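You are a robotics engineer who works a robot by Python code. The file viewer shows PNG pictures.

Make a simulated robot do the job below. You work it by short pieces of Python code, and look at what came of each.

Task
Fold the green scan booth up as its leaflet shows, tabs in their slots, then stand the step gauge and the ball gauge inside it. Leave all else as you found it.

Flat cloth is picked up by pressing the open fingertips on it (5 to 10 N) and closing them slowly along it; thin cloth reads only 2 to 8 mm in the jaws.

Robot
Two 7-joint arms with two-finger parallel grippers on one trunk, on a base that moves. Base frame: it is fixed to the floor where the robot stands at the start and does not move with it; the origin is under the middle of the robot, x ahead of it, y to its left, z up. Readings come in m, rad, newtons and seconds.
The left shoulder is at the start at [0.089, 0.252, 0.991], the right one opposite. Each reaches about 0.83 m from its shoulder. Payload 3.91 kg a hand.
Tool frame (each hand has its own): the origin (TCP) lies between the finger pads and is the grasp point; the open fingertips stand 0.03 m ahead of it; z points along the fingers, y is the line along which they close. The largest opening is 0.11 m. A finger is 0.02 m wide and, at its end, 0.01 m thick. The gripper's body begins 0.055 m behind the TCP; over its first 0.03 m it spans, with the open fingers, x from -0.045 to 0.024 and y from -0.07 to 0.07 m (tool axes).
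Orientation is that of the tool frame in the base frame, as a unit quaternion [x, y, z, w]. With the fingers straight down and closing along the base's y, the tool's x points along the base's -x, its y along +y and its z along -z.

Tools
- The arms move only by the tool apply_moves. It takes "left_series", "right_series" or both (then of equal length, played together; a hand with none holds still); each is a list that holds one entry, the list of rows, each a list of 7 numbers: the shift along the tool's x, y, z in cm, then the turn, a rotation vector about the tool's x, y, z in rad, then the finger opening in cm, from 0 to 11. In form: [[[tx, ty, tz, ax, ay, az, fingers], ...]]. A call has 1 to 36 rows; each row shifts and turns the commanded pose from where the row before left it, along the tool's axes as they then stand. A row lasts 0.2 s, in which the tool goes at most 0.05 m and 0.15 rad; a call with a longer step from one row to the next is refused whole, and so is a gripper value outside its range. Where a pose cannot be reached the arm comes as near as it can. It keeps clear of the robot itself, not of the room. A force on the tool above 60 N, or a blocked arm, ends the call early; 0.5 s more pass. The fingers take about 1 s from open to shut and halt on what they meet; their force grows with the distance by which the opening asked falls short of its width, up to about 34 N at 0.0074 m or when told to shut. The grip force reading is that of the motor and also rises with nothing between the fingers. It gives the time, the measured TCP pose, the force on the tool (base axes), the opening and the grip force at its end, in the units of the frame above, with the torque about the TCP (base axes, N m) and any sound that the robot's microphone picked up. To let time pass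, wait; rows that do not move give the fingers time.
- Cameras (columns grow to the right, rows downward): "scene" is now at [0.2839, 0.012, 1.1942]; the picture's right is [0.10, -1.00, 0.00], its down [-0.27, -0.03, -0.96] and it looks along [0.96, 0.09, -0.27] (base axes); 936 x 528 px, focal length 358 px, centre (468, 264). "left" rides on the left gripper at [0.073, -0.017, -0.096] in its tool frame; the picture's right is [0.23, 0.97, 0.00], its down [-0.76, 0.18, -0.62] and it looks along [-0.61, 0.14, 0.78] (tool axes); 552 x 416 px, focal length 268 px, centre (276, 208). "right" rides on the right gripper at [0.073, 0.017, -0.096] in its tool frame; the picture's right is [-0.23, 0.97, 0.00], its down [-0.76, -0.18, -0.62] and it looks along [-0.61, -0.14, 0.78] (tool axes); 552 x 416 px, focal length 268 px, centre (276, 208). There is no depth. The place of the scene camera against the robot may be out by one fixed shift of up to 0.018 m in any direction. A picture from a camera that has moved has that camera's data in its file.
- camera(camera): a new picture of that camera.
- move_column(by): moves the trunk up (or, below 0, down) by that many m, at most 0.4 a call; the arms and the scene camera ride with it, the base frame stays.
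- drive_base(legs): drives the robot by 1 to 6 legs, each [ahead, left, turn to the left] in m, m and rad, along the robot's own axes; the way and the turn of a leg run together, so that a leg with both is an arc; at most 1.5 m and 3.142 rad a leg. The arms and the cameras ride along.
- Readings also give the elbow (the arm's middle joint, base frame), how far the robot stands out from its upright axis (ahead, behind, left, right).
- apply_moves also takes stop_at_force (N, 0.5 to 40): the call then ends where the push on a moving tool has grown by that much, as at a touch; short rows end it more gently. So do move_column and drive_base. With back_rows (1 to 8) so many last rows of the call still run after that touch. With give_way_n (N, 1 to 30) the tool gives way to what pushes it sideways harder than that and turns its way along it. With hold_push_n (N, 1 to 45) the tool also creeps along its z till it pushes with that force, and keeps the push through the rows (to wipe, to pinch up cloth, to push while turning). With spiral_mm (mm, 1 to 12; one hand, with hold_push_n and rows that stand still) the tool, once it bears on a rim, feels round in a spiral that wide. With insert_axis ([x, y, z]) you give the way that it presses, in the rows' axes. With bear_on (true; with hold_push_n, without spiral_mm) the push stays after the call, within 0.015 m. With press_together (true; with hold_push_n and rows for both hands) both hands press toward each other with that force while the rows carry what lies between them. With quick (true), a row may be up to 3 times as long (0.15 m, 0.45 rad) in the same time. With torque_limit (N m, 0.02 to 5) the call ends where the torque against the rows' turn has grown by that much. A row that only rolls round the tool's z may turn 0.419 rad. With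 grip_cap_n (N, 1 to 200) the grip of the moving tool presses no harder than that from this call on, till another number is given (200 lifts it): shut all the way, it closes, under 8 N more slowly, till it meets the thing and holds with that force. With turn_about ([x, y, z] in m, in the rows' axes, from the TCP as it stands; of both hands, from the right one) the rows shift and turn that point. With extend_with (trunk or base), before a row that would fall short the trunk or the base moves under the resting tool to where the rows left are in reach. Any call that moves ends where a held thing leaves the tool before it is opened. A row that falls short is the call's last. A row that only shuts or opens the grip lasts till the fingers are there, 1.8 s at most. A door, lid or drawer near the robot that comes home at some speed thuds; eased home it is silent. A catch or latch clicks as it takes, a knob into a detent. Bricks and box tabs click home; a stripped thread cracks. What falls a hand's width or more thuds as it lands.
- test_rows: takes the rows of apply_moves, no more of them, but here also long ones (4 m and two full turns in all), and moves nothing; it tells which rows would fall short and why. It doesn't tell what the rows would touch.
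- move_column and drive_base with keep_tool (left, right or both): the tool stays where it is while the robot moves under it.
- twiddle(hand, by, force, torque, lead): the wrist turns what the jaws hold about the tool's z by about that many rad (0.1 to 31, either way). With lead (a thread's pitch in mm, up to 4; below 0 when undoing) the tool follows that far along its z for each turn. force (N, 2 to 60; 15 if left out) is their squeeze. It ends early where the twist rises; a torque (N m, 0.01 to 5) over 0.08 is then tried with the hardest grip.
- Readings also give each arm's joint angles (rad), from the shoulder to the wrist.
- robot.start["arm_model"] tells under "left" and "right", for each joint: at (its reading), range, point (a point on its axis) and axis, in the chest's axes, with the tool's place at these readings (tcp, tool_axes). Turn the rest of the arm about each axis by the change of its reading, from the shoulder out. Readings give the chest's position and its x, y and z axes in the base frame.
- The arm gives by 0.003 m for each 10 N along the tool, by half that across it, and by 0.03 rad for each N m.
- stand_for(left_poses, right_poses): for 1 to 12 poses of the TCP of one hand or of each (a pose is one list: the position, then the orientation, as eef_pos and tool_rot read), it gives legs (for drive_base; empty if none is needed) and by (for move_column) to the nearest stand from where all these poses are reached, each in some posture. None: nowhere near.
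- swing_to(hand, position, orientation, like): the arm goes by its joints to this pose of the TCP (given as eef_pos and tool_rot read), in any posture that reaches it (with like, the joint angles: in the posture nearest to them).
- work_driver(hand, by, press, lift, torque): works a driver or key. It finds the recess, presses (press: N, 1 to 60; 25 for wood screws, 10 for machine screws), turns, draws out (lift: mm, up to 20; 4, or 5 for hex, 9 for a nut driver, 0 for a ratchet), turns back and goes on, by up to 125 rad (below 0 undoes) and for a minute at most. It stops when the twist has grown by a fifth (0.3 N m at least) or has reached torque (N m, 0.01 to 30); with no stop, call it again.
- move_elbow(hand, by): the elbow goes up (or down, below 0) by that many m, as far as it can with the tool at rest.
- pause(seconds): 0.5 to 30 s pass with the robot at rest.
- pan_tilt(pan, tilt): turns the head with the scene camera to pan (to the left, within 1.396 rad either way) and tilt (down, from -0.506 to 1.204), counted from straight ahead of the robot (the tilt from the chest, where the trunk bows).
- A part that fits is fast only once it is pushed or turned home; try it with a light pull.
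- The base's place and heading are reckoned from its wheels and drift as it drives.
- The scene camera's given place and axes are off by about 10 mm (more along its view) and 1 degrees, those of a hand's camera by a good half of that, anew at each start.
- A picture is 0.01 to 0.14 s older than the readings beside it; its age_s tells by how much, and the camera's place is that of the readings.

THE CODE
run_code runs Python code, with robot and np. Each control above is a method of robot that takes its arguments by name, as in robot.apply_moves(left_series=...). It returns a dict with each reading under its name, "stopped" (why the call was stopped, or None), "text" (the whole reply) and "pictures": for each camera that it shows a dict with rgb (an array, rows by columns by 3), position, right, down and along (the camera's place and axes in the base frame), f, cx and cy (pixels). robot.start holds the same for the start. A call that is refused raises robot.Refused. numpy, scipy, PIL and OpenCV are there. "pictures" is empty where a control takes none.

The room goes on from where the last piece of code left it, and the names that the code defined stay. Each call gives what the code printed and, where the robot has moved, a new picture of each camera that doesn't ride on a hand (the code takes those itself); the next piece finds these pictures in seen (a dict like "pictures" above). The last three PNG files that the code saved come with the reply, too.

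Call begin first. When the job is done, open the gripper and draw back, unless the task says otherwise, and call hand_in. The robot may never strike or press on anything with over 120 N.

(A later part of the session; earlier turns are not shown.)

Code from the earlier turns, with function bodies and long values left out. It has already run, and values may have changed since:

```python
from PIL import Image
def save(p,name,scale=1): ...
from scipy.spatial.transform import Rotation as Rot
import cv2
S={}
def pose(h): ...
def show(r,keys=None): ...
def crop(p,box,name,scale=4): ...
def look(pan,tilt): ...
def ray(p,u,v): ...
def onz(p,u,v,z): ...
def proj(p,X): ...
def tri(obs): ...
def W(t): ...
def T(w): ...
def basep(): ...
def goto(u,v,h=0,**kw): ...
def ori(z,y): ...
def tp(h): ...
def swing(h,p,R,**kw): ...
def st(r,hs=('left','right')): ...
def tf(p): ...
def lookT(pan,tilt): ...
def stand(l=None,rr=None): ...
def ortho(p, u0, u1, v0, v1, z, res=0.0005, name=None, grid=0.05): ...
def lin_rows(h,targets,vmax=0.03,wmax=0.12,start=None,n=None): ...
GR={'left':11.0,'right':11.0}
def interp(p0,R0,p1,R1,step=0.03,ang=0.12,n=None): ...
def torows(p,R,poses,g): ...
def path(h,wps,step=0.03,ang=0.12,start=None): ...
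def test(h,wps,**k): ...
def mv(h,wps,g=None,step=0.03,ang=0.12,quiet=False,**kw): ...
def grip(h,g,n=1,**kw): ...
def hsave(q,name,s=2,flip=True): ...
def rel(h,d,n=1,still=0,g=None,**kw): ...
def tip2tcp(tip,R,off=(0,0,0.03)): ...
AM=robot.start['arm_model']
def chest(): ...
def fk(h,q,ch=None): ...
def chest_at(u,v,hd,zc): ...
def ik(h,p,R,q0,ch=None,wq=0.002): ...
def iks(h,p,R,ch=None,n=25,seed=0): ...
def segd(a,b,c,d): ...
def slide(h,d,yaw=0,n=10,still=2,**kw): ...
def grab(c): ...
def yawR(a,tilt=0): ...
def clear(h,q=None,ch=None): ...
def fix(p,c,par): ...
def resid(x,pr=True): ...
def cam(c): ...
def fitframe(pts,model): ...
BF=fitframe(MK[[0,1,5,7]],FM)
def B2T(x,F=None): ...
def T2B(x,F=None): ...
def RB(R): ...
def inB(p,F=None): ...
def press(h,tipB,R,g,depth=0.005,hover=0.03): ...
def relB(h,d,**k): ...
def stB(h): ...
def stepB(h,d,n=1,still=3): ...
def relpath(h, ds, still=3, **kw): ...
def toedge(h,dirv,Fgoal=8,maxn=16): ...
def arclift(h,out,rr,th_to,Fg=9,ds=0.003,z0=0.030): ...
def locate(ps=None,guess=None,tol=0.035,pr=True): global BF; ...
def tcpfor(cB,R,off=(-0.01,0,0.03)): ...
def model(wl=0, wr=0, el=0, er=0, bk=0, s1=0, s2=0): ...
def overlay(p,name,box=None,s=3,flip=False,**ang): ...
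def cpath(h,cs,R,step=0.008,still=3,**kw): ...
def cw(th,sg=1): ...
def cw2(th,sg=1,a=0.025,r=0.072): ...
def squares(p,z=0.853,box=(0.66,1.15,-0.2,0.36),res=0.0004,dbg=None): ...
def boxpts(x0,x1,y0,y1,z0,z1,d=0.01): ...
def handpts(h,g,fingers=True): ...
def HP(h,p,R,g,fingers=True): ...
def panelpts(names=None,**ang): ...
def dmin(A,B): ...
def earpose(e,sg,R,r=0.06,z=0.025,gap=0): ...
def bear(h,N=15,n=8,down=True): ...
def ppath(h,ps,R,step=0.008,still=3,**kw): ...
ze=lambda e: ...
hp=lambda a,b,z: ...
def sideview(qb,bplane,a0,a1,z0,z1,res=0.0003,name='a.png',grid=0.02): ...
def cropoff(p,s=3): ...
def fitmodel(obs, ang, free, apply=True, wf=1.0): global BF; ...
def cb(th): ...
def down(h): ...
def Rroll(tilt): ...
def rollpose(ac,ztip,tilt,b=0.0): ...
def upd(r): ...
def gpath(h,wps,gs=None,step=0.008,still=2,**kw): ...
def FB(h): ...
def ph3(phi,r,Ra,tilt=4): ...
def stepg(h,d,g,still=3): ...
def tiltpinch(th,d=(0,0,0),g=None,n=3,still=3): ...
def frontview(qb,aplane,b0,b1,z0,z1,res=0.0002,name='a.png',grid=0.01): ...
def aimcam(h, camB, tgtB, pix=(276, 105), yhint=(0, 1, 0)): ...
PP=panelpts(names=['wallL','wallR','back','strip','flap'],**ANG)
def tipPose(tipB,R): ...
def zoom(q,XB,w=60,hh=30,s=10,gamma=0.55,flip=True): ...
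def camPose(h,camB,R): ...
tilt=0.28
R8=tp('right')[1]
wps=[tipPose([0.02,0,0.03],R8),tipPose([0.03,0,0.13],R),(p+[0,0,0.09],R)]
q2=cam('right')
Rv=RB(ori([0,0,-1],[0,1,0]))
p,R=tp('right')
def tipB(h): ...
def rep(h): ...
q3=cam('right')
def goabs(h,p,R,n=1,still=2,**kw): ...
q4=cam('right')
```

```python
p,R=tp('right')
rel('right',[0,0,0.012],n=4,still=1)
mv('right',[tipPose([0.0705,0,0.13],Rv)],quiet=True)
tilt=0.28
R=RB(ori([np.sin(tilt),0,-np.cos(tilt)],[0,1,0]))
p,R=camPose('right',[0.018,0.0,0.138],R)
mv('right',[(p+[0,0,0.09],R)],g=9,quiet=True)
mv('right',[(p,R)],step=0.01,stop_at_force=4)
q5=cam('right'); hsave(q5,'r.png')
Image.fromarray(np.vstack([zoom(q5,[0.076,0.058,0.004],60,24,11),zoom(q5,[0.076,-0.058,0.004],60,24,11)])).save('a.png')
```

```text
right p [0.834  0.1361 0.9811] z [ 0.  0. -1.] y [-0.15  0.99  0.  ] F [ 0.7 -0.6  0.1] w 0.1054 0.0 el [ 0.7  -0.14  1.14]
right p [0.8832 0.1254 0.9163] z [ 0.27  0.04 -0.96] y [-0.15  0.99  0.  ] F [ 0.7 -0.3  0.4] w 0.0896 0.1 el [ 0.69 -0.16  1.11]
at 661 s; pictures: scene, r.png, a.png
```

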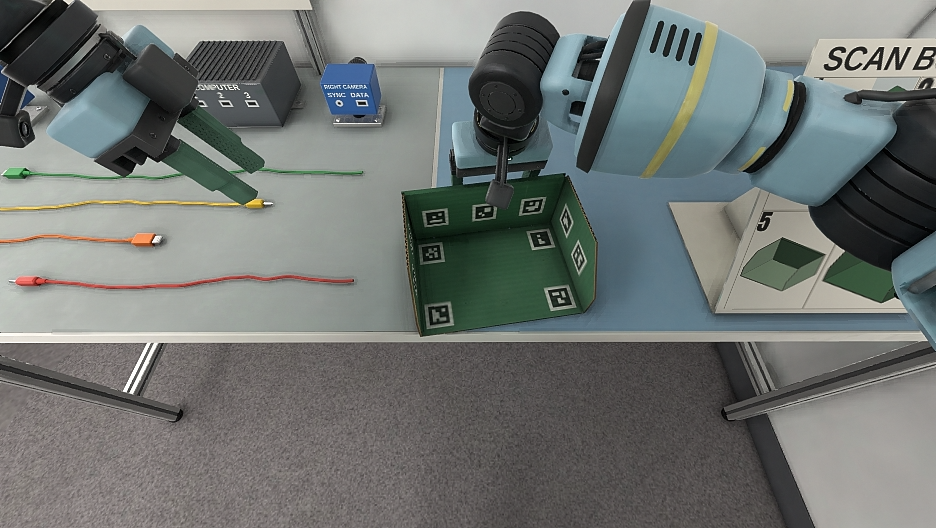

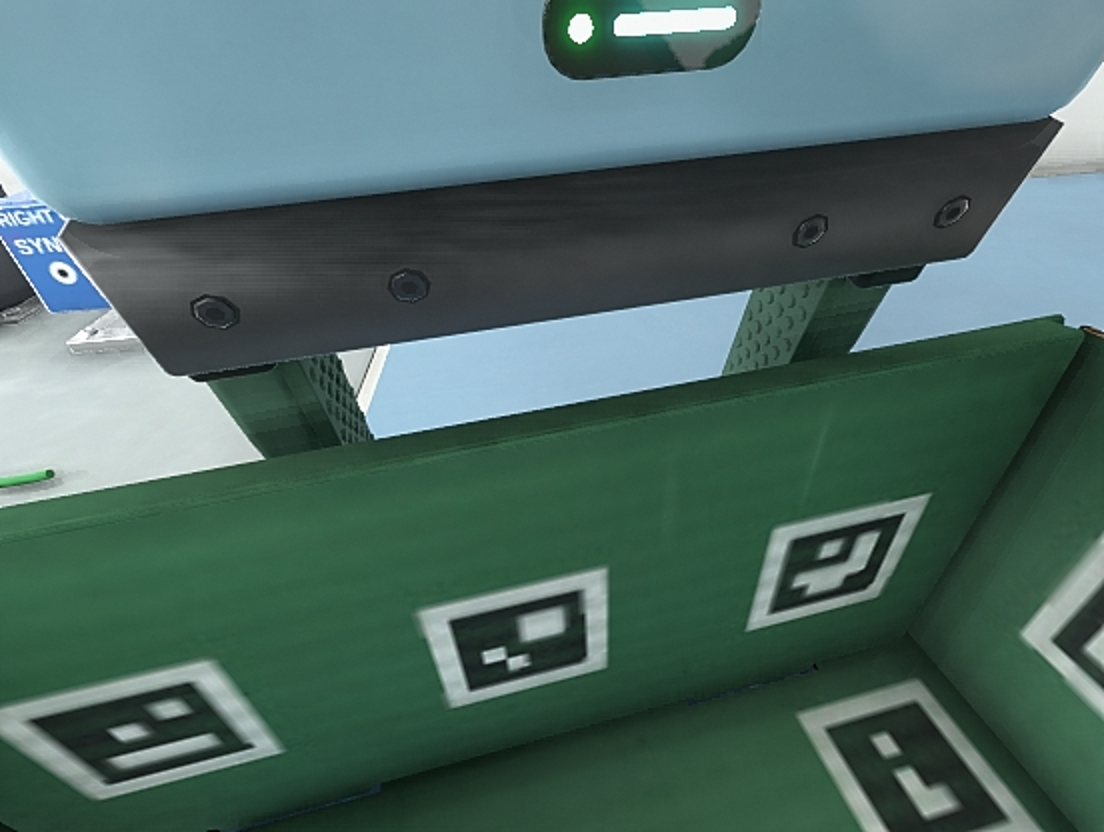

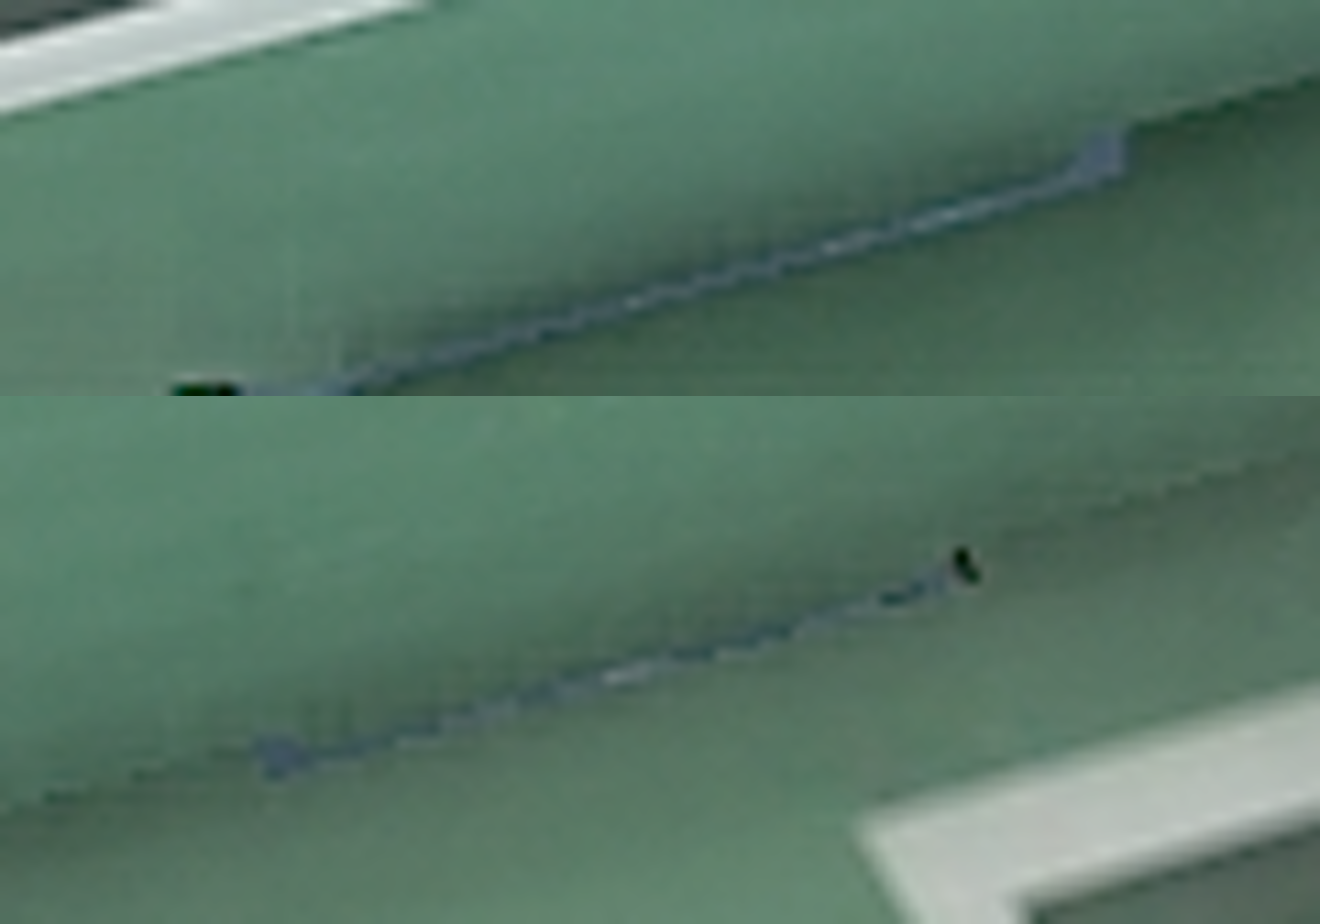

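```python
p,R=tp('right')
mv('right',[(p+[0,0,0.09],R)],quiet=True)
mv('right',[tipPose([0.0,0,0.13],Rv)],g=10,quiet=True)
print(dmin(PP,HP('right',*tipPose([0.0,0,0.003],Rv),10)))
mv('right',[tipPose([0.0,0,0.014],Rv)],step=0.015,quiet=True)
mv('right',[tipPose([0.0,0,-0.003],Rv)],step=0.002,stop_at_force=3)
rep('right'); print(clear('right'))
```

```text
0.0319
STOPPED: stopped in row 8 (right hand): the force on the tool changed by as much as was asked; the commanded pose now lies on the row's line, as far along as the tool got
right p [0.7657 0.1246 0.8832] z [-0. -0. -1.] y [-0.16  0.99 -0.  ] F [0.7 0.2 0.3] w 0.1006 0.1 el [ 0.68 -0.17  1.08]
right tip [0.0004 0.0001 0.0032] F [0.7 0.  0.3] tq [ 0.04 -0.03 -0.02]
({'up': 0.137, 'fore': 0.128, 'hand': 0.28, 'cam': 0.295}, 'el', [0.68, -0.17, 1.08], 'wr', [0.77, 0.12, 1.07])
at 668 s; pictures: scene
```

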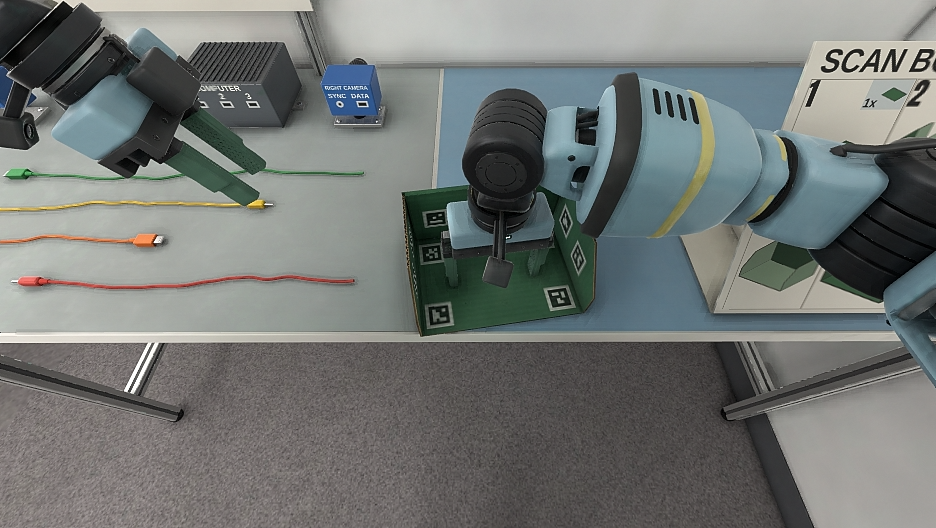

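```python
slide('right',[0,0,0],0,n=1,still=4,hold_push_n=8)
slide('right',[0.03,-0.035,0],-0.15,n=12,hold_push_n=8)
print(clear('right'))
rel('right',[0,0,0.02],n=3,still=1)
p,R=tp('right')
mv('right',[(p+[-0.02,0,0.13],R)],quiet=True)
locate(guess=(0.795,0.09,0.01))
```

```text
right p [0.7656 0.1247 0.8831] z [-0. -0. -1.] y [-0.16  0.99 -0.  ] F [-1.4 -0.7  7.5] w 0.1006 0.0 el [ 0.68 -0.17  1.08]
right p [0.7941 0.089  0.8831] z [ 0.  0. -1.] y [-0.01  1.    0.  ] F [-2.2  3.1  7.8] w 0.1007 0.7 el [ 0.67 -0.19  1.08]
({'up': 0.143, 'fore': 0.119, 'hand': 0.243, 'cam': 0.265}, 'el', [0.67, -0.2, 1.08], 'wr', [0.79, 0.09, 1.07])
right p [0.7961 0.0884 0.8982] z [ 0.  0. -1.] y [-0.  1.  0.] F [ 0.2 -1.   0.3] w 0.1006 0.1 el [ 0.67 -0.19  1.08]
BF [0.784  0.1047 0.1024] n 4 err 0.0003
at 675 s; pictures: scene
```

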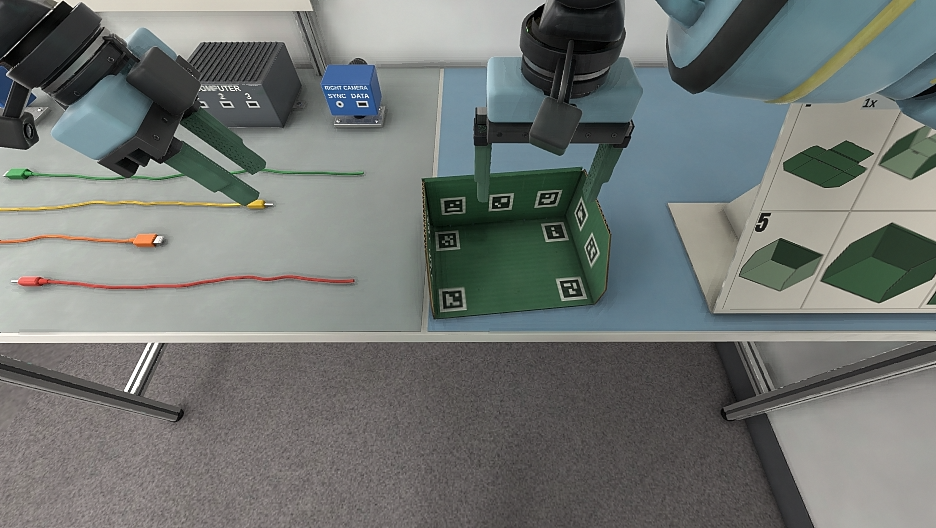

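```python
p,R=tp('right')
mv('right',[np.array([0.62,0.05,1.05])])
print(S['stands out'],basep())
```

```text
right p [0.6192 0.051  1.05  ] z [ 0.  0. -1.] y [-0.  1.  0.] F [-0.2  0.6  0.2] w 0.1006 0.1 el [ 0.66 -0.25  1.18]
[0.531, 0.286, 0.595, 0.483] [0.30314647 0.16461722 0.005     ]
at 677 s; pictures: scene
```

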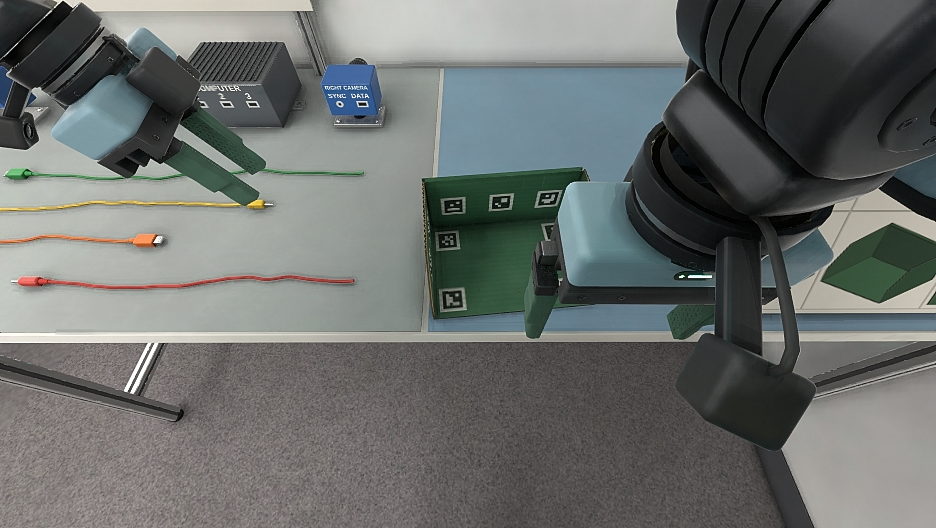

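```python
goto(0.02,0.15,0)
for h in('left','right'):
    print(h,robot.start[h+'_joint angles'],robot.start[h+'_eef_pos'],robot.start[h+'_tool_rot'],robot.start[h+'_elbow'])
    print(np.round(AM[h]['range'],2).tolist())
print(robot.start['stands out'],robot.start['chest position'])
qA=lookT(-0.75,0.45); save(qA,'s.png')
```

```text
drive None [0.025 0.152 0.001]
left [2.435, 0.464, -1.178, 1.742, -1.255, 2.011, -1.751] [0.4657, 0.1111, 1.0224] [0.0, 1.0, -0.001, 0.0] [0.3883, 0.378, 1.0727]
[[-1.15, 2.97], [-0.4, 2.57], [-2.57, 2.57], [0.03, 2.51], [-2.86, 2.86], [-2.01, 2.01], [-3.0, 3.0]]
right [0.466, 2.271, 0.913, 1.998, -0.648, 1.761, -2.222] [0.34, -0.266, 1.1098] [0.0, 1.0, 0.002, 0.0] [0.1442, -0.4914, 1.2149]
[[-1.15, 2.97], [-0.4, 2.57], [-2.57, 2.57], [0.03, 2.51], [-2.86, 2.86], [-2.01, 2.01], [-3.0, 3.0]]
[0.512, 0.321, 0.449, 0.57] [0.0726, -0.0003, 1.0014]
at 681 s; pictures: scene, s.png
```

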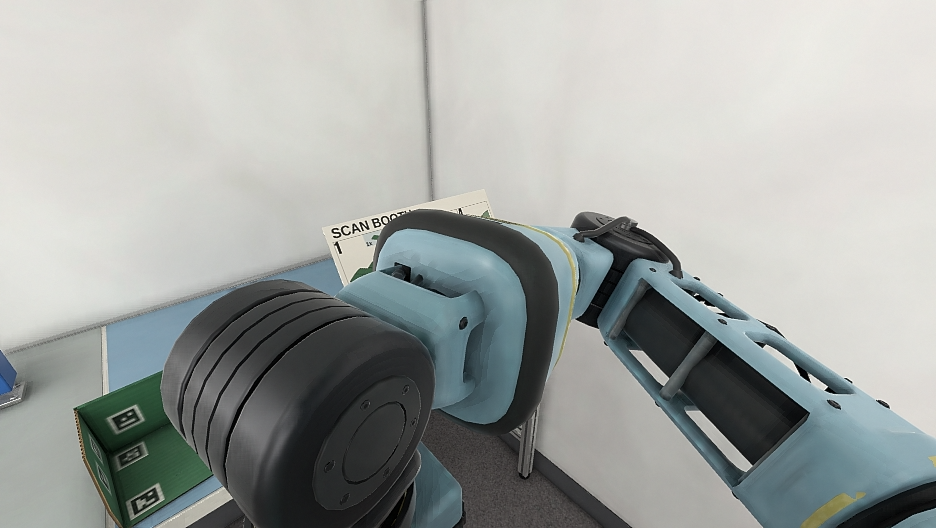

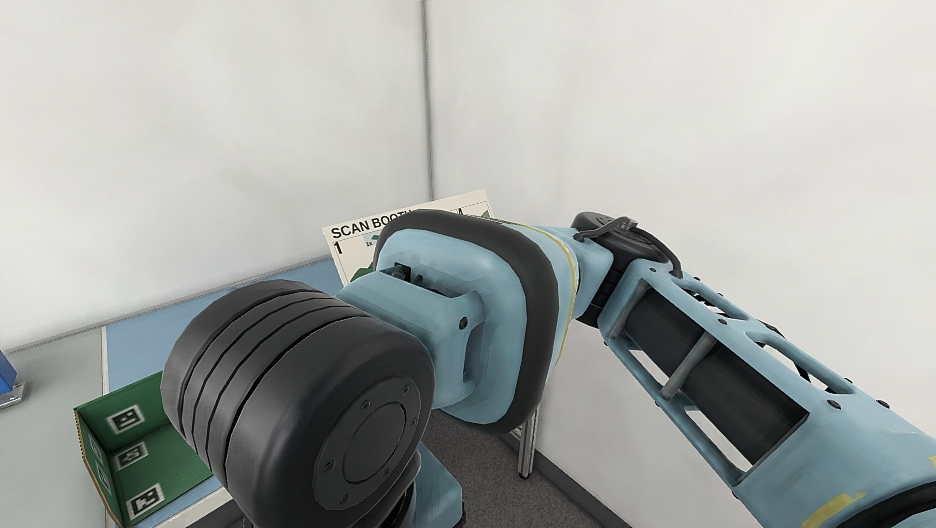

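```python
def Rf(dn,yaw=0,camtop=True):
    # fingers point ahead (yaw) and dn rad below the horizontal; closing line horizontal
    z=[np.cos(dn)*np.cos(yaw),np.cos(dn)*np.sin(yaw),-np.sin(dn)]; y=np.array([-np.sin(yaw),np.cos(yaw),0])
    return ori(z,-y if camtop else y)
print(Rf(0.6).as_matrix()[:,0])
ch=chest(); print(ch[0], fk('right',S['right_joint angles'])[2][:2])
for ct in (True,False):
    print('camtop',ct)
    sols=iks('right',np.array([0.50,-0.22,0.98]),Rf(0.6,-0.2,ct),n=30)
    for q in sorted(sols,key=lambda q:fk('right',q)[2][3][2]):
        pts=fk('right',q)[2]; print(np.round(q,2),'el',np.round(pts[3],2),'wr',np.round(pts[5],2))
```

```text
[0.56464247 0.         0.82533561]
[0.06607846 0.15001389 1.1572    ] [[ 0.08515121 -0.03188034  1.14855593]
 [ 0.08555096 -0.10187919  1.14855739]]
camtop True
[ 0.73 -0.11  0.41  2.42  0.02 -1.69  2.88] el [ 0.2  -0.08  0.84] wr [ 0.35 -0.19  1.09]
[ 0.57  0.44  0.16  2.42  0.25 -1.61 -2.8 ] el [ 0.15 -0.25  0.86] wr [ 0.35 -0.19  1.09]
[ 0.88 -0.38  0.6   2.42 -0.11 -1.68  2.54] el [0.24 0.01 0.87] wr [ 0.35 -0.19  1.09]
[ 0.54  0.61  0.09  2.42 -2.84  1.56  0.51] el [ 0.14 -0.29  0.88] wr [ 0.35 -0.19  1.09]
[ 0.54  0.61  0.09  2.42 -2.84  1.56  0.51] el [ 0.14 -0.29  0.88] wr [ 0.35 -0.19  1.09]
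[ 0.54  0.61  0.09  2.42 -2.84  1.56  0.51] el [ 0.14 -0.29  0.88] wr [ 0.35 -0.19  1.09]
[ 0.53  0.77  0.02  2.42 -2.8   1.51  0.68] el [ 0.14 -0.33  0.91] wr [ 0.35 -0.19  1.09]
[ 0.53  0.95 -0.06  2.42 -2.76  1.44  0.86] el [ 0.13 -0.37  0.96] wr [ 0.35 -0.19  1.09]
[ 0.58  1.13 -0.19  2.42  0.4  -1.36 -2.1 ] el [ 0.14 -0.4   1.01] wr [ 0.35 -0.19  1.09]
[ 0.59  1.15 -0.21  2.42  0.4  -1.36 -2.08] el [ 0.14 -0.4   1.01] wr [ 0.35 -0.19  1.09]
[ 0.84  1.35 -0.55  2.42  0.41 -1.27 -1.87] el [ 0.15 -0.42  1.08] wr [ 0.35 -0.19  1.09]
[ 0.86  1.36 -0.58  2.42  0.41 -1.26 -1.86] el [ 0.15 -0.42  1.08] wr [ 0.35 -0.19  1.09]
[ 1.31  1.43 -1.06  2.42  0.41 -1.22 -1.75] el [ 0.15 -0.43  1.11] wr [ 0.35 -0.19  1.09]
[-0.91  1.71  1.1   2.42  0.4  -1.16 -1.61] el [ 0.16 -0.43  1.15] wr [ 0.35 -0.19  1.09]
[-0.2   1.94  0.27  2.42 -2.8   1.06  1.83] el [ 0.19 -0.41  1.23] wr [ 0.35 -0.19  1.09]
[-0.18  1.96  0.25  2.42  0.34 -1.05 -1.28] el [ 0.19 -0.41  1.24] wr [ 0.35 -0.19  1.09]
[-0.11  2.14  0.1   2.42  0.28 -0.99 -1.06] el [ 0.21 -0.38  1.29] wr [ 0.35 -0.19  1.09]
[ 2.69 -0.38  2.54  2.42 -0.37 -1.09  0.79] el [0.35 0.01 1.33] wr [ 0.35 -0.19  1.09]
[ 2.69 -0.38  2.55  2.42 -0.36 -1.09  0.79] el [0.35 0.01 1.33] wr [ 0.35 -0.19  1.09]
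[-0.11  2.55 -0.1   2.42  0.09 -0.91 -0.54] el [ 0.26 -0.29  1.36] wr [ 0.35 -0.19  1.09]
[-0.11  2.55 -0.1   2.42  0.09 -0.91 -0.54] el [ 0.26 -0.29  1.36] wr [ 0.35 -0.19  1.09]
camtop False
[ 0.6   0.29  0.22  2.42  0.19 -1.64  0.19] el [ 0.16 -0.2   0.84] wr [ 0.35 -0.19  1.09]
[ 0.58  0.39  0.18  2.42  0.23 -1.62  0.29] el [ 0.15 -0.23  0.85] wr [ 0.35 -0.19  1.09]
[ 0.84 -0.32  0.55  2.42 -0.08 -1.69 -0.52] el [ 0.23 -0.01  0.86] wr [ 0.35 -0.19  1.09]
[ 0.84 -0.32  0.55  2.42 -0.08 -1.68 -0.53] el [ 0.23 -0.01  0.86] wr [ 0.35 -0.19  1.09]
[ 0.88 -0.38  0.6   2.42 -0.11 -1.68 -0.6 ] el [0.24 0.01 0.87] wr [ 0.35 -0.19  1.09]
[ 0.54  0.61  0.09  2.42 -2.84  1.56 -2.63] el [ 0.14 -0.29  0.88] wr [ 0.35 -0.19  1.09]
[ 0.54  0.67  0.07  2.42  0.32 -1.54  0.58] el [ 0.14 -0.31  0.89] wr [ 0.35 -0.19  1.09]
[ 0.53  0.76  0.03  2.42 -2.8   1.51 -2.47] el [ 0.14 -0.33  0.91] wr [ 0.35 -0.19  1.09]
[ 0.53  0.91 -0.04  2.42  0.37 -1.46  0.82] el [ 0.13 -0.36  0.95] wr [ 0.35 -0.19  1.09]
[ 0.68  1.26 -0.35  2.42  0.41 -1.31  1.18] el [ 0.14 -0.42  1.05] wr [ 0.35 -0.19  1.09]
[ 0.94  1.38 -0.66  2.42  0.41 -1.25  1.31] el [ 0.15 -0.42  1.09] wr [ 0.35 -0.19  1.09]
[ 1.12  1.41 -0.86  2.42 -2.73  1.23 -1.78] el [ 0.15 -0.43  1.1 ] wr [ 0.35 -0.19  1.09]
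[ 1.24  1.42 -1.    2.42 -2.73  1.22 -1.76] el [ 0.15 -0.43  1.11] wr [ 0.35 -0.19  1.09]
[-1.04  1.7   1.24  2.42  0.4  -1.17  1.51] el [ 0.16 -0.43  1.14] wr [ 0.35 -0.19  1.09]
[-0.92  1.71  1.11  2.42 -2.74  1.17 -1.62] el [ 0.16 -0.43  1.15] wr [ 0.35 -0.19  1.09]
[-0.47  1.78  0.62  2.42  0.38 -1.12  1.63] el [ 0.17 -0.42  1.18] wr [ 0.35 -0.19  1.09]
[-0.18  1.96  0.24  2.42 -2.81  1.05 -1.28] el [ 0.19 -0.41  1.24] wr [ 0.35 -0.19  1.09]
[ 2.69 -0.38  2.54  2.42  2.77  1.09  0.79] el [0.35 0.01 1.33] wr [ 0.35 -0.19  1.09]
[ 2.69 -0.38  2.54  2.42  2.77  1.09  0.79] el [0.35 0.01 1.33] wr [ 0.35 -0.19  1.09]
[ 2.69 -0.38  2.55  2.42  2.78  1.09  0.79] el [0.35 0.01 1.33] wr [ 0.35 -0.19  1.09]
[ 2.69 -0.38  2.55  2.42  2.78  1.09  0.79] el [0.35 0.01 1.33] wr [ 0.35 -0.19  1.09]
[-0.11  2.51 -0.08  2.42  0.11 -0.91  2.56] el [ 0.25 -0.3   1.36] wr [ 0.35 -0.19  1.09]
at 681 s; pictures: none, as the robot has not moved
```

```python
pT=np.array([0.48,-0.24,0.96]); RTg=Rf(0.6,-0.2,False)
q,e=ik('right',pT,RTg,np.array([0.55,0.45,0.15,2.42,0.25,-1.6,0.35])); print(np.round(q,2),e)
swing('right',pT,RTg,like=[float(v) for v in q])
print(S['right_joint angles'],S['stands out'])
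qA=lookT(-0.75,0.45); save(qA,'s.png')
```

```text
[ 0.43  0.45  0.26  2.45  0.3  -1.51  0.32] 6.3979152057246004e-06
right p [ 0.4793 -0.2401  0.9614] z [ 0.81 -0.17 -0.56] y [ 0.2   0.98 -0.  ] F [-0.5  0.5  0.1] w 0.1006 0.0 el [ 0.1 -0.4  1. ]
[0.298, 1.122, 0.023, 2.445, 0.367, -1.271, 1.012] [0.531, 0.286, 0.595, 0.633]
at 686 s; pictures: scene, s.png
```

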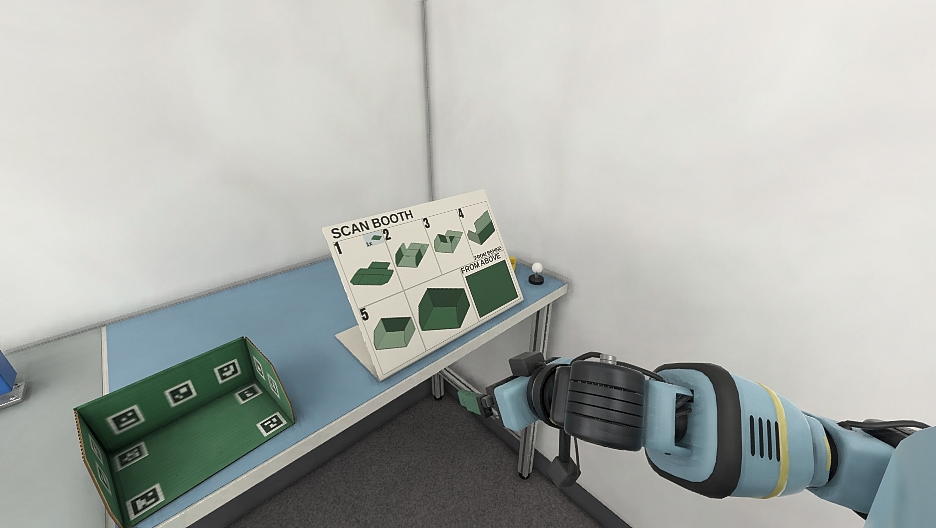

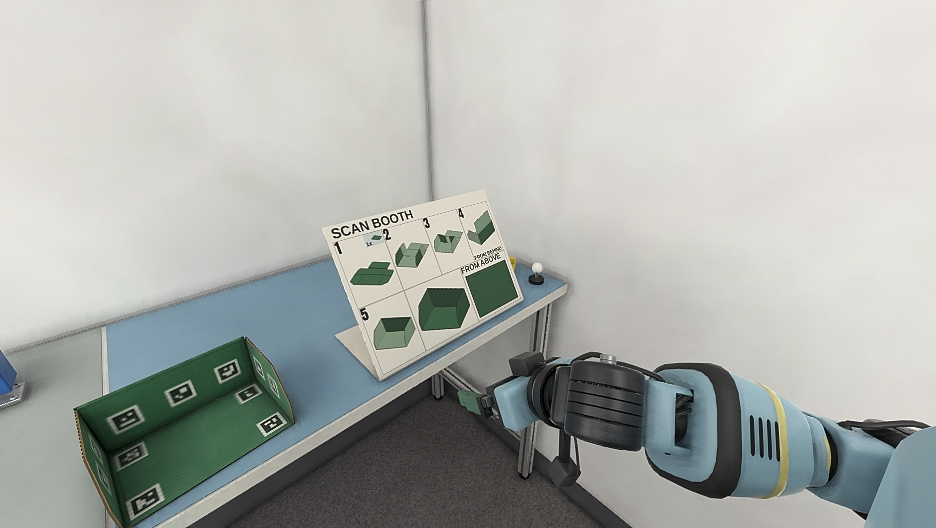

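```python
r=upd(robot.move_elbow(hand='right',by=-0.15)); st(r,'right'); print(S['right_joint angles'],S['stands out'])
qA=cam('scene')
print('table corner',onz(qA,568,283,0.85),'skirting',onz(qA,600,514,0.0),onz(qA,545,470,0.0), onz(qA,615,510,0.08))
print('ball base',onz(qA,537,280,0.856))
crop(qA,(460,220,600,320),'a.png',8)
qr=cam('right'); hsave(qr,'r.png')
```

```text
right p [ 0.4798 -0.2383  0.9602] z [ 0.81 -0.16 -0.57] y [ 0.2   0.98 -0.  ] F [-0.5  0.1  0.6] w 0.1006 0.0 el [ 0.11 -0.24  0.85]
[0.44, 0.421, 0.265, 2.447, 0.29, -1.527, 0.286] [0.531, 0.286, 0.595, 0.463]
table corner [ 0.6924249  -0.75955311  0.85      ] skirting [ 0.46796861 -0.78944162  0.        ] [ 6.98383355e-01 -7.80135423e-01 -2.22044605e-16] [ 0.42564398 -0.78759502  0.08      ]
ball base [ 0.75765648 -0.70013474  0.856     ]
at 688 s; pictures: scene, a.png, r.png
```

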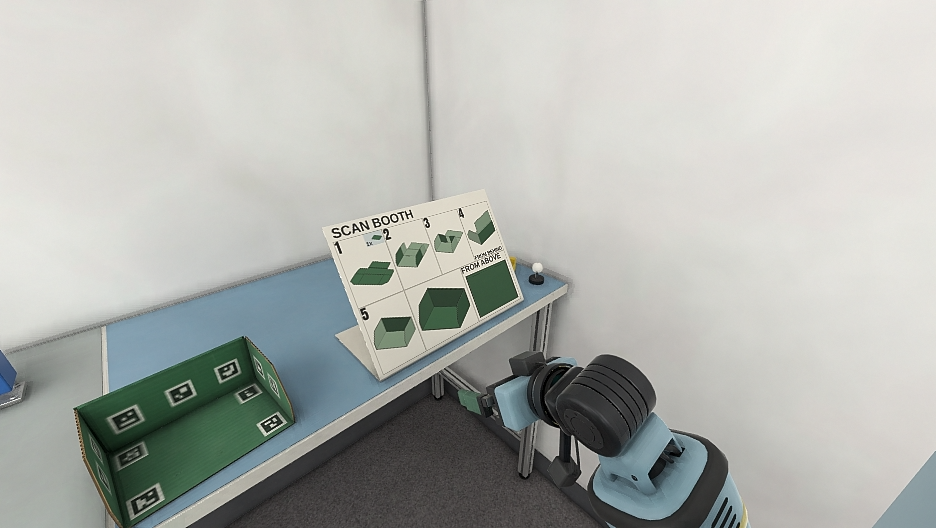

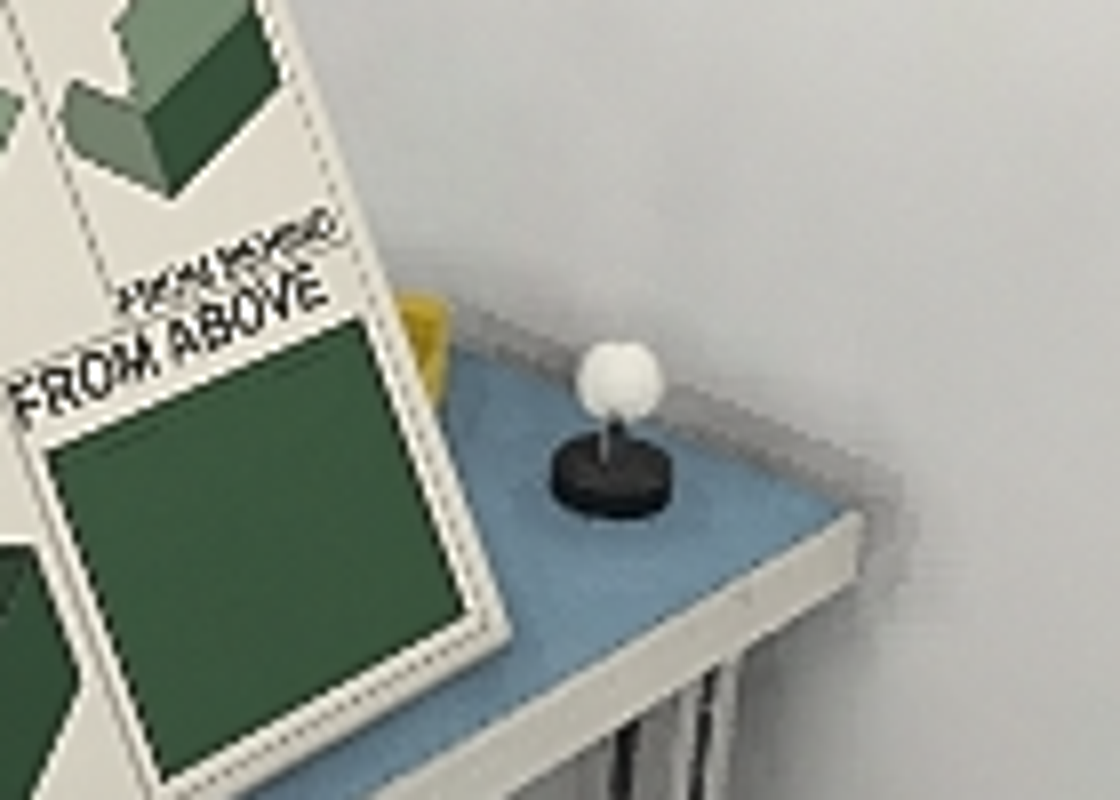

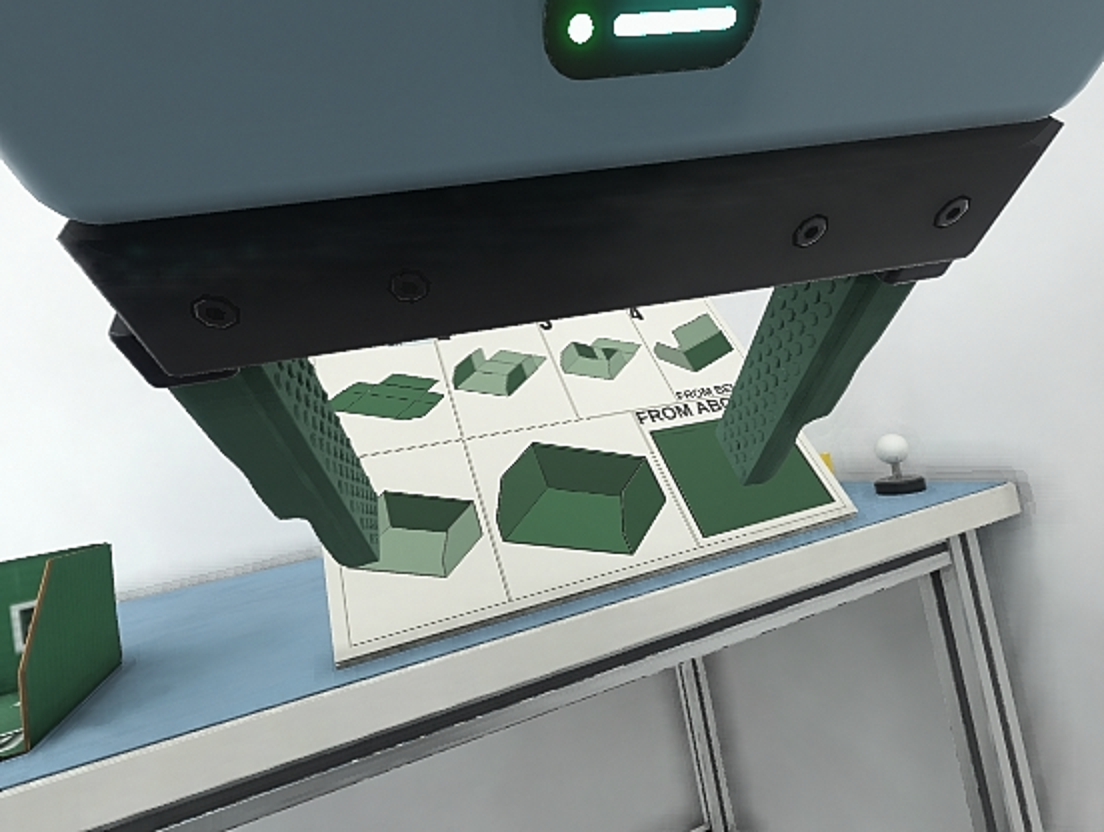

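```python
pl,Rl=tp('left'); print(pl)
mv('left',[pl+[-0.06,0.03,0.05]])
goto(0.08,-0.13,0)
print(tp('right')[0],S['stands out'])
tgt=(np.array([0.60,-0.64,0.99]),Rf(0.9,-0.12,False))
test('right',[tgt])
q,e=ik('right',*tgt,np.array(S['right_joint angles'])); print(np.round(q,2),e,clear('right',q))
qB=lookT(-0.7,0.55); save(qB,'s.png')
```

```text
[0.49826431 0.3792587  1.0389    ]
left p [0.4373 0.4105 1.0892] z [ 0.07 -0.42 -0.91] y [0.99 0.16 0.  ] F [0.6 0.4 0.8] w 0.0346 0.2 el [0.21 0.71 1.19]
drive None [ 0.086 -0.13   0.015]
[ 0.53919542 -0.51048752  0.9603    ] [0.496, 0.286, 0.624, 0.464]
every row is in reach
[ 0.81  0.69  0.36  1.91  0.67 -1.74  0.04] 2.017180098082457e-05 ({'up': 0.444, 'fore': 0.34, 'hand': 0.17, 'cam': 0.273}, 'el', [0.26, -0.59, 0.92], 'wr', [0.48, -0.63, 1.14])
at 693 s; pictures: scene, s.png
```

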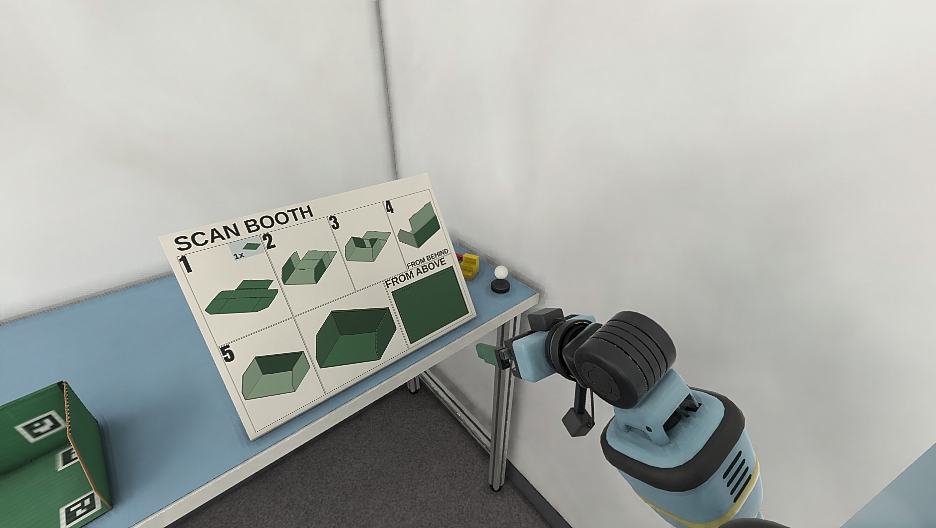

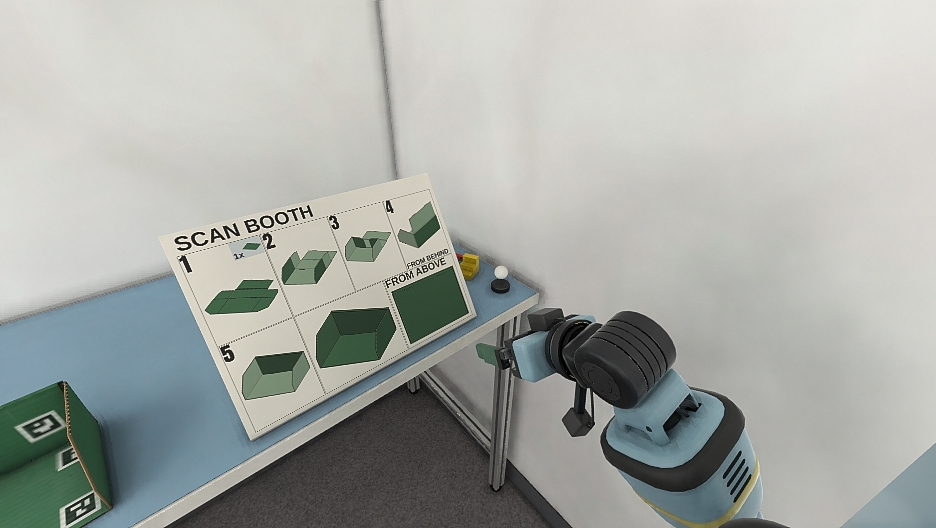

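```python
def rext(): return round(float(basep()[1]-S['stands out'][3]),3)
def mvs(p,R,g=None,seg=0.05,lim=-0.745,**kw):
    h='right'; p0,R0=tp(h); n=max(1,int(np.ceil(max(np.linalg.norm(p-p0)/seg,(R0.inv()*R).magnitude()/0.25))))
    for pi,Ri in interp(p0,R0,p,R,n=n):
        r=mv(h,[(pi,Ri)],g=g,quiet=True,**{'step':0.02,**kw})
        el=T(S['right_elbow'])
        if r['stopped'] or rext()<lim: print('halt',rext(),el); return False
    st(r,h); print('ext',rext(),'q',S['right_joint angles']); return True
mvs(np.array([0.60,-0.64,0.99]),Rf(0.9,-0.12,False),g=8)
g1=cam('right'); hsave(g1,'r.png')
```

```text
right p [ 0.5973 -0.6394  0.9887] z [ 0.61 -0.07 -0.79] y [0.12 0.99 0.  ] F [-0.6  0.2  0.3] w 0.0794 0.1 el [ 0.26 -0.6   0.93]
ext -0.704 q [0.799, 0.721, 0.328, 1.909, 0.696, -1.731, 0.084]
at 697 s; pictures: scene, r.png
```

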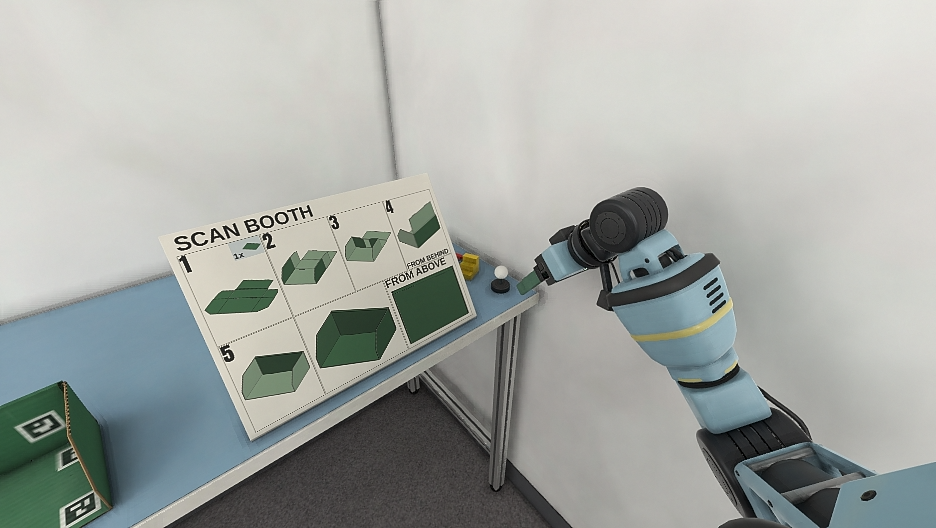

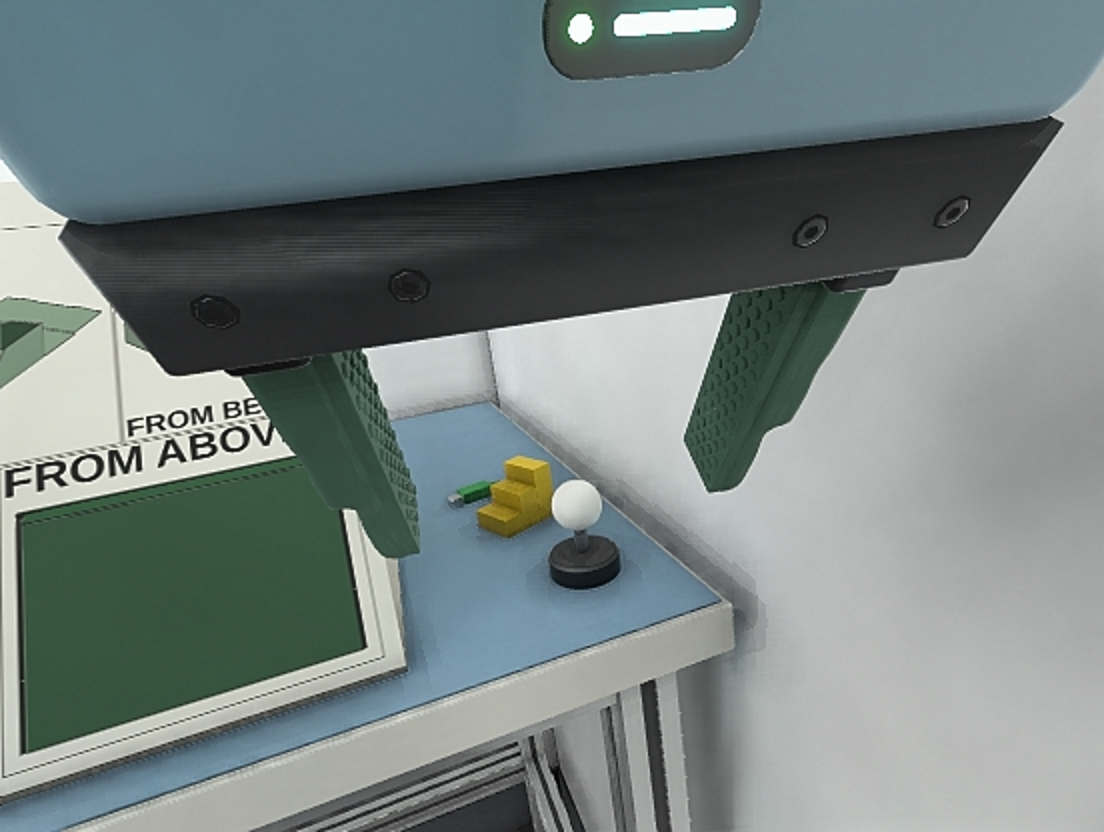

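```python
def UF(x,y,s=2): return (552-x/s,416-y/s)
for n,xy in dict(tablecorner=(727,601),backcorner=(494,403),tfront=(400,690),leafcorner=(407,668),stepfront=(506,538),stepleft=(478,527),stepright=(552,517),ballbasefront=(587,589),plug=(452,503)).items():
    print(n,np.round(onz(g1,*UF(*xy),0.85),4))
print(tri([(g1,*UF(577,504)),(qB,501.3,272.2),(qA,537.5,267.6)]))
ortho(g1,0.66,1.0,-0.80,-0.55,0.85,res=0.0004,name='a.png')
c=UF(540,520); a=np.asarray(g1['rgb']).astype(np.uint8)[int(c[1])-45:int(c[1])+45,int(c[0])-60:int(c[0])+60][::-1,::-1]
Image.fromarray(cv2.resize(np.ascontiguousarray(a),None,fx=9,fy=9,interpolation=cv2.INTER_CUBIC)).save('b.png')
```

```text
tablecorner [ 0.6934 -0.7428  0.85  ]
backcorner [ 1.291  -0.7366  0.85  ]
tfront [ 0.7071 -0.575   0.85  ]
leafcorner [ 0.7213 -0.5788  0.85  ]
stepfront [ 0.8301 -0.6535  0.85  ]
stepleft [ 0.8604 -0.6381  0.85  ]
stepright [ 0.8442 -0.6929  0.85  ]
ballbasefront [ 0.7406 -0.6819  0.85  ]
plug [ 0.9216 -0.6255  0.85  ]
(array([ 0.75049557, -0.68703829,  0.90166064]), [array([-0.5,  2.7]), array([-0.1,  0.9]), array([-0.1,  0.4])])
at 697 s; pictures: a.png, b.png
```

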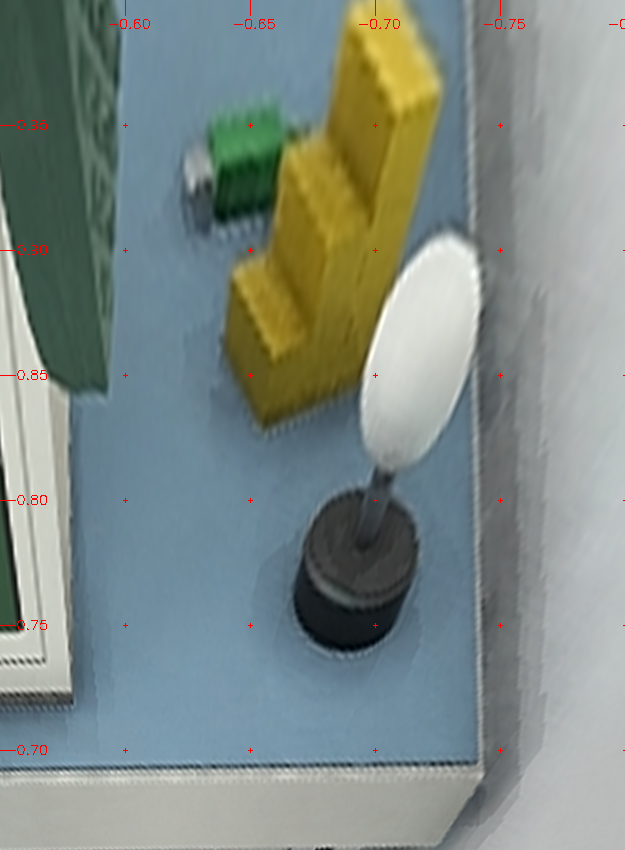

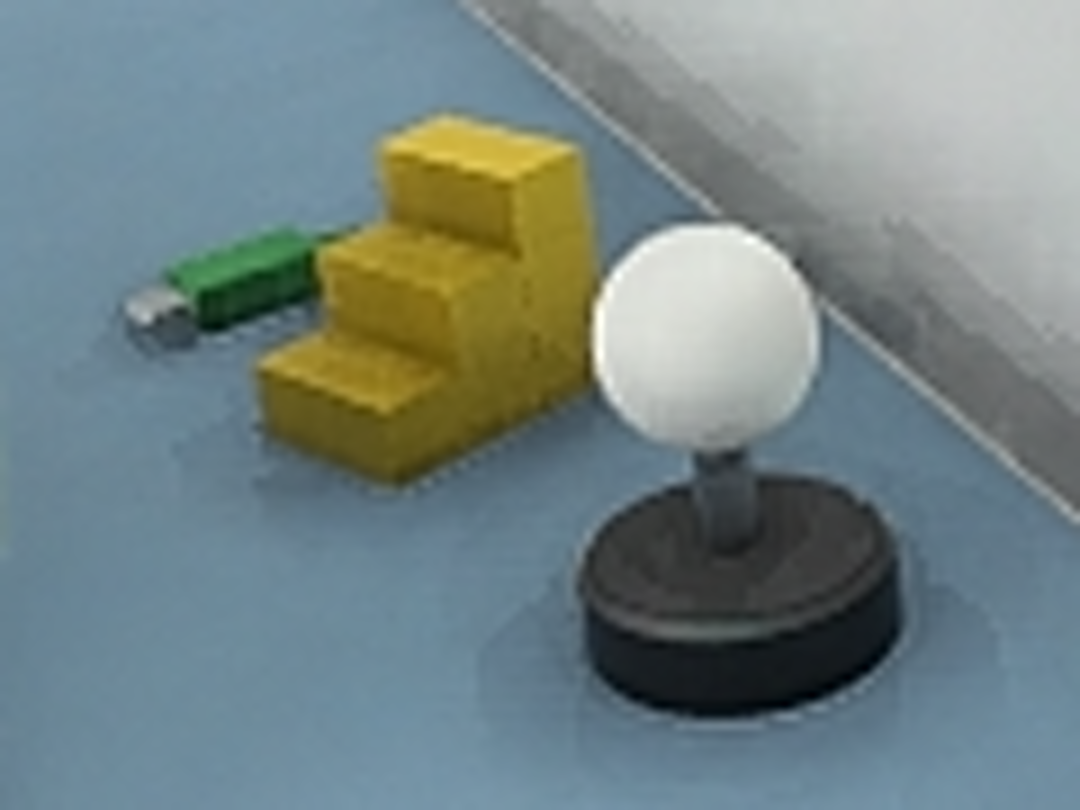

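```python
r=upd(robot.drive_base(legs=[[0.13,0,0]],keep_tool='right')); print(r['stopped'],basep(),rext()); st(r,'right')
g2=cam('right'); hsave(g2,'r.png')
mvs(np.array([0.63,-0.60,1.08]),Rf(1.15,-0.15,False))
g3=cam('right'); hsave(g3,'b.png')
qC=cam('scene')
```

```text
None [ 0.20567845 -0.12375677  0.01      ] -0.697
right p [ 0.5961 -0.639   0.9889] z [ 0.61 -0.07 -0.79] y [0.12 0.99 0.  ] F [-0.2  0.   0.1] w 0.0794 0.1 el [ 0.3  -0.59  0.89]
halt -0.751 [ 0.31254753 -0.67620829  1.0074    ]
at 702 s; pictures: scene, r.png, b.png
```

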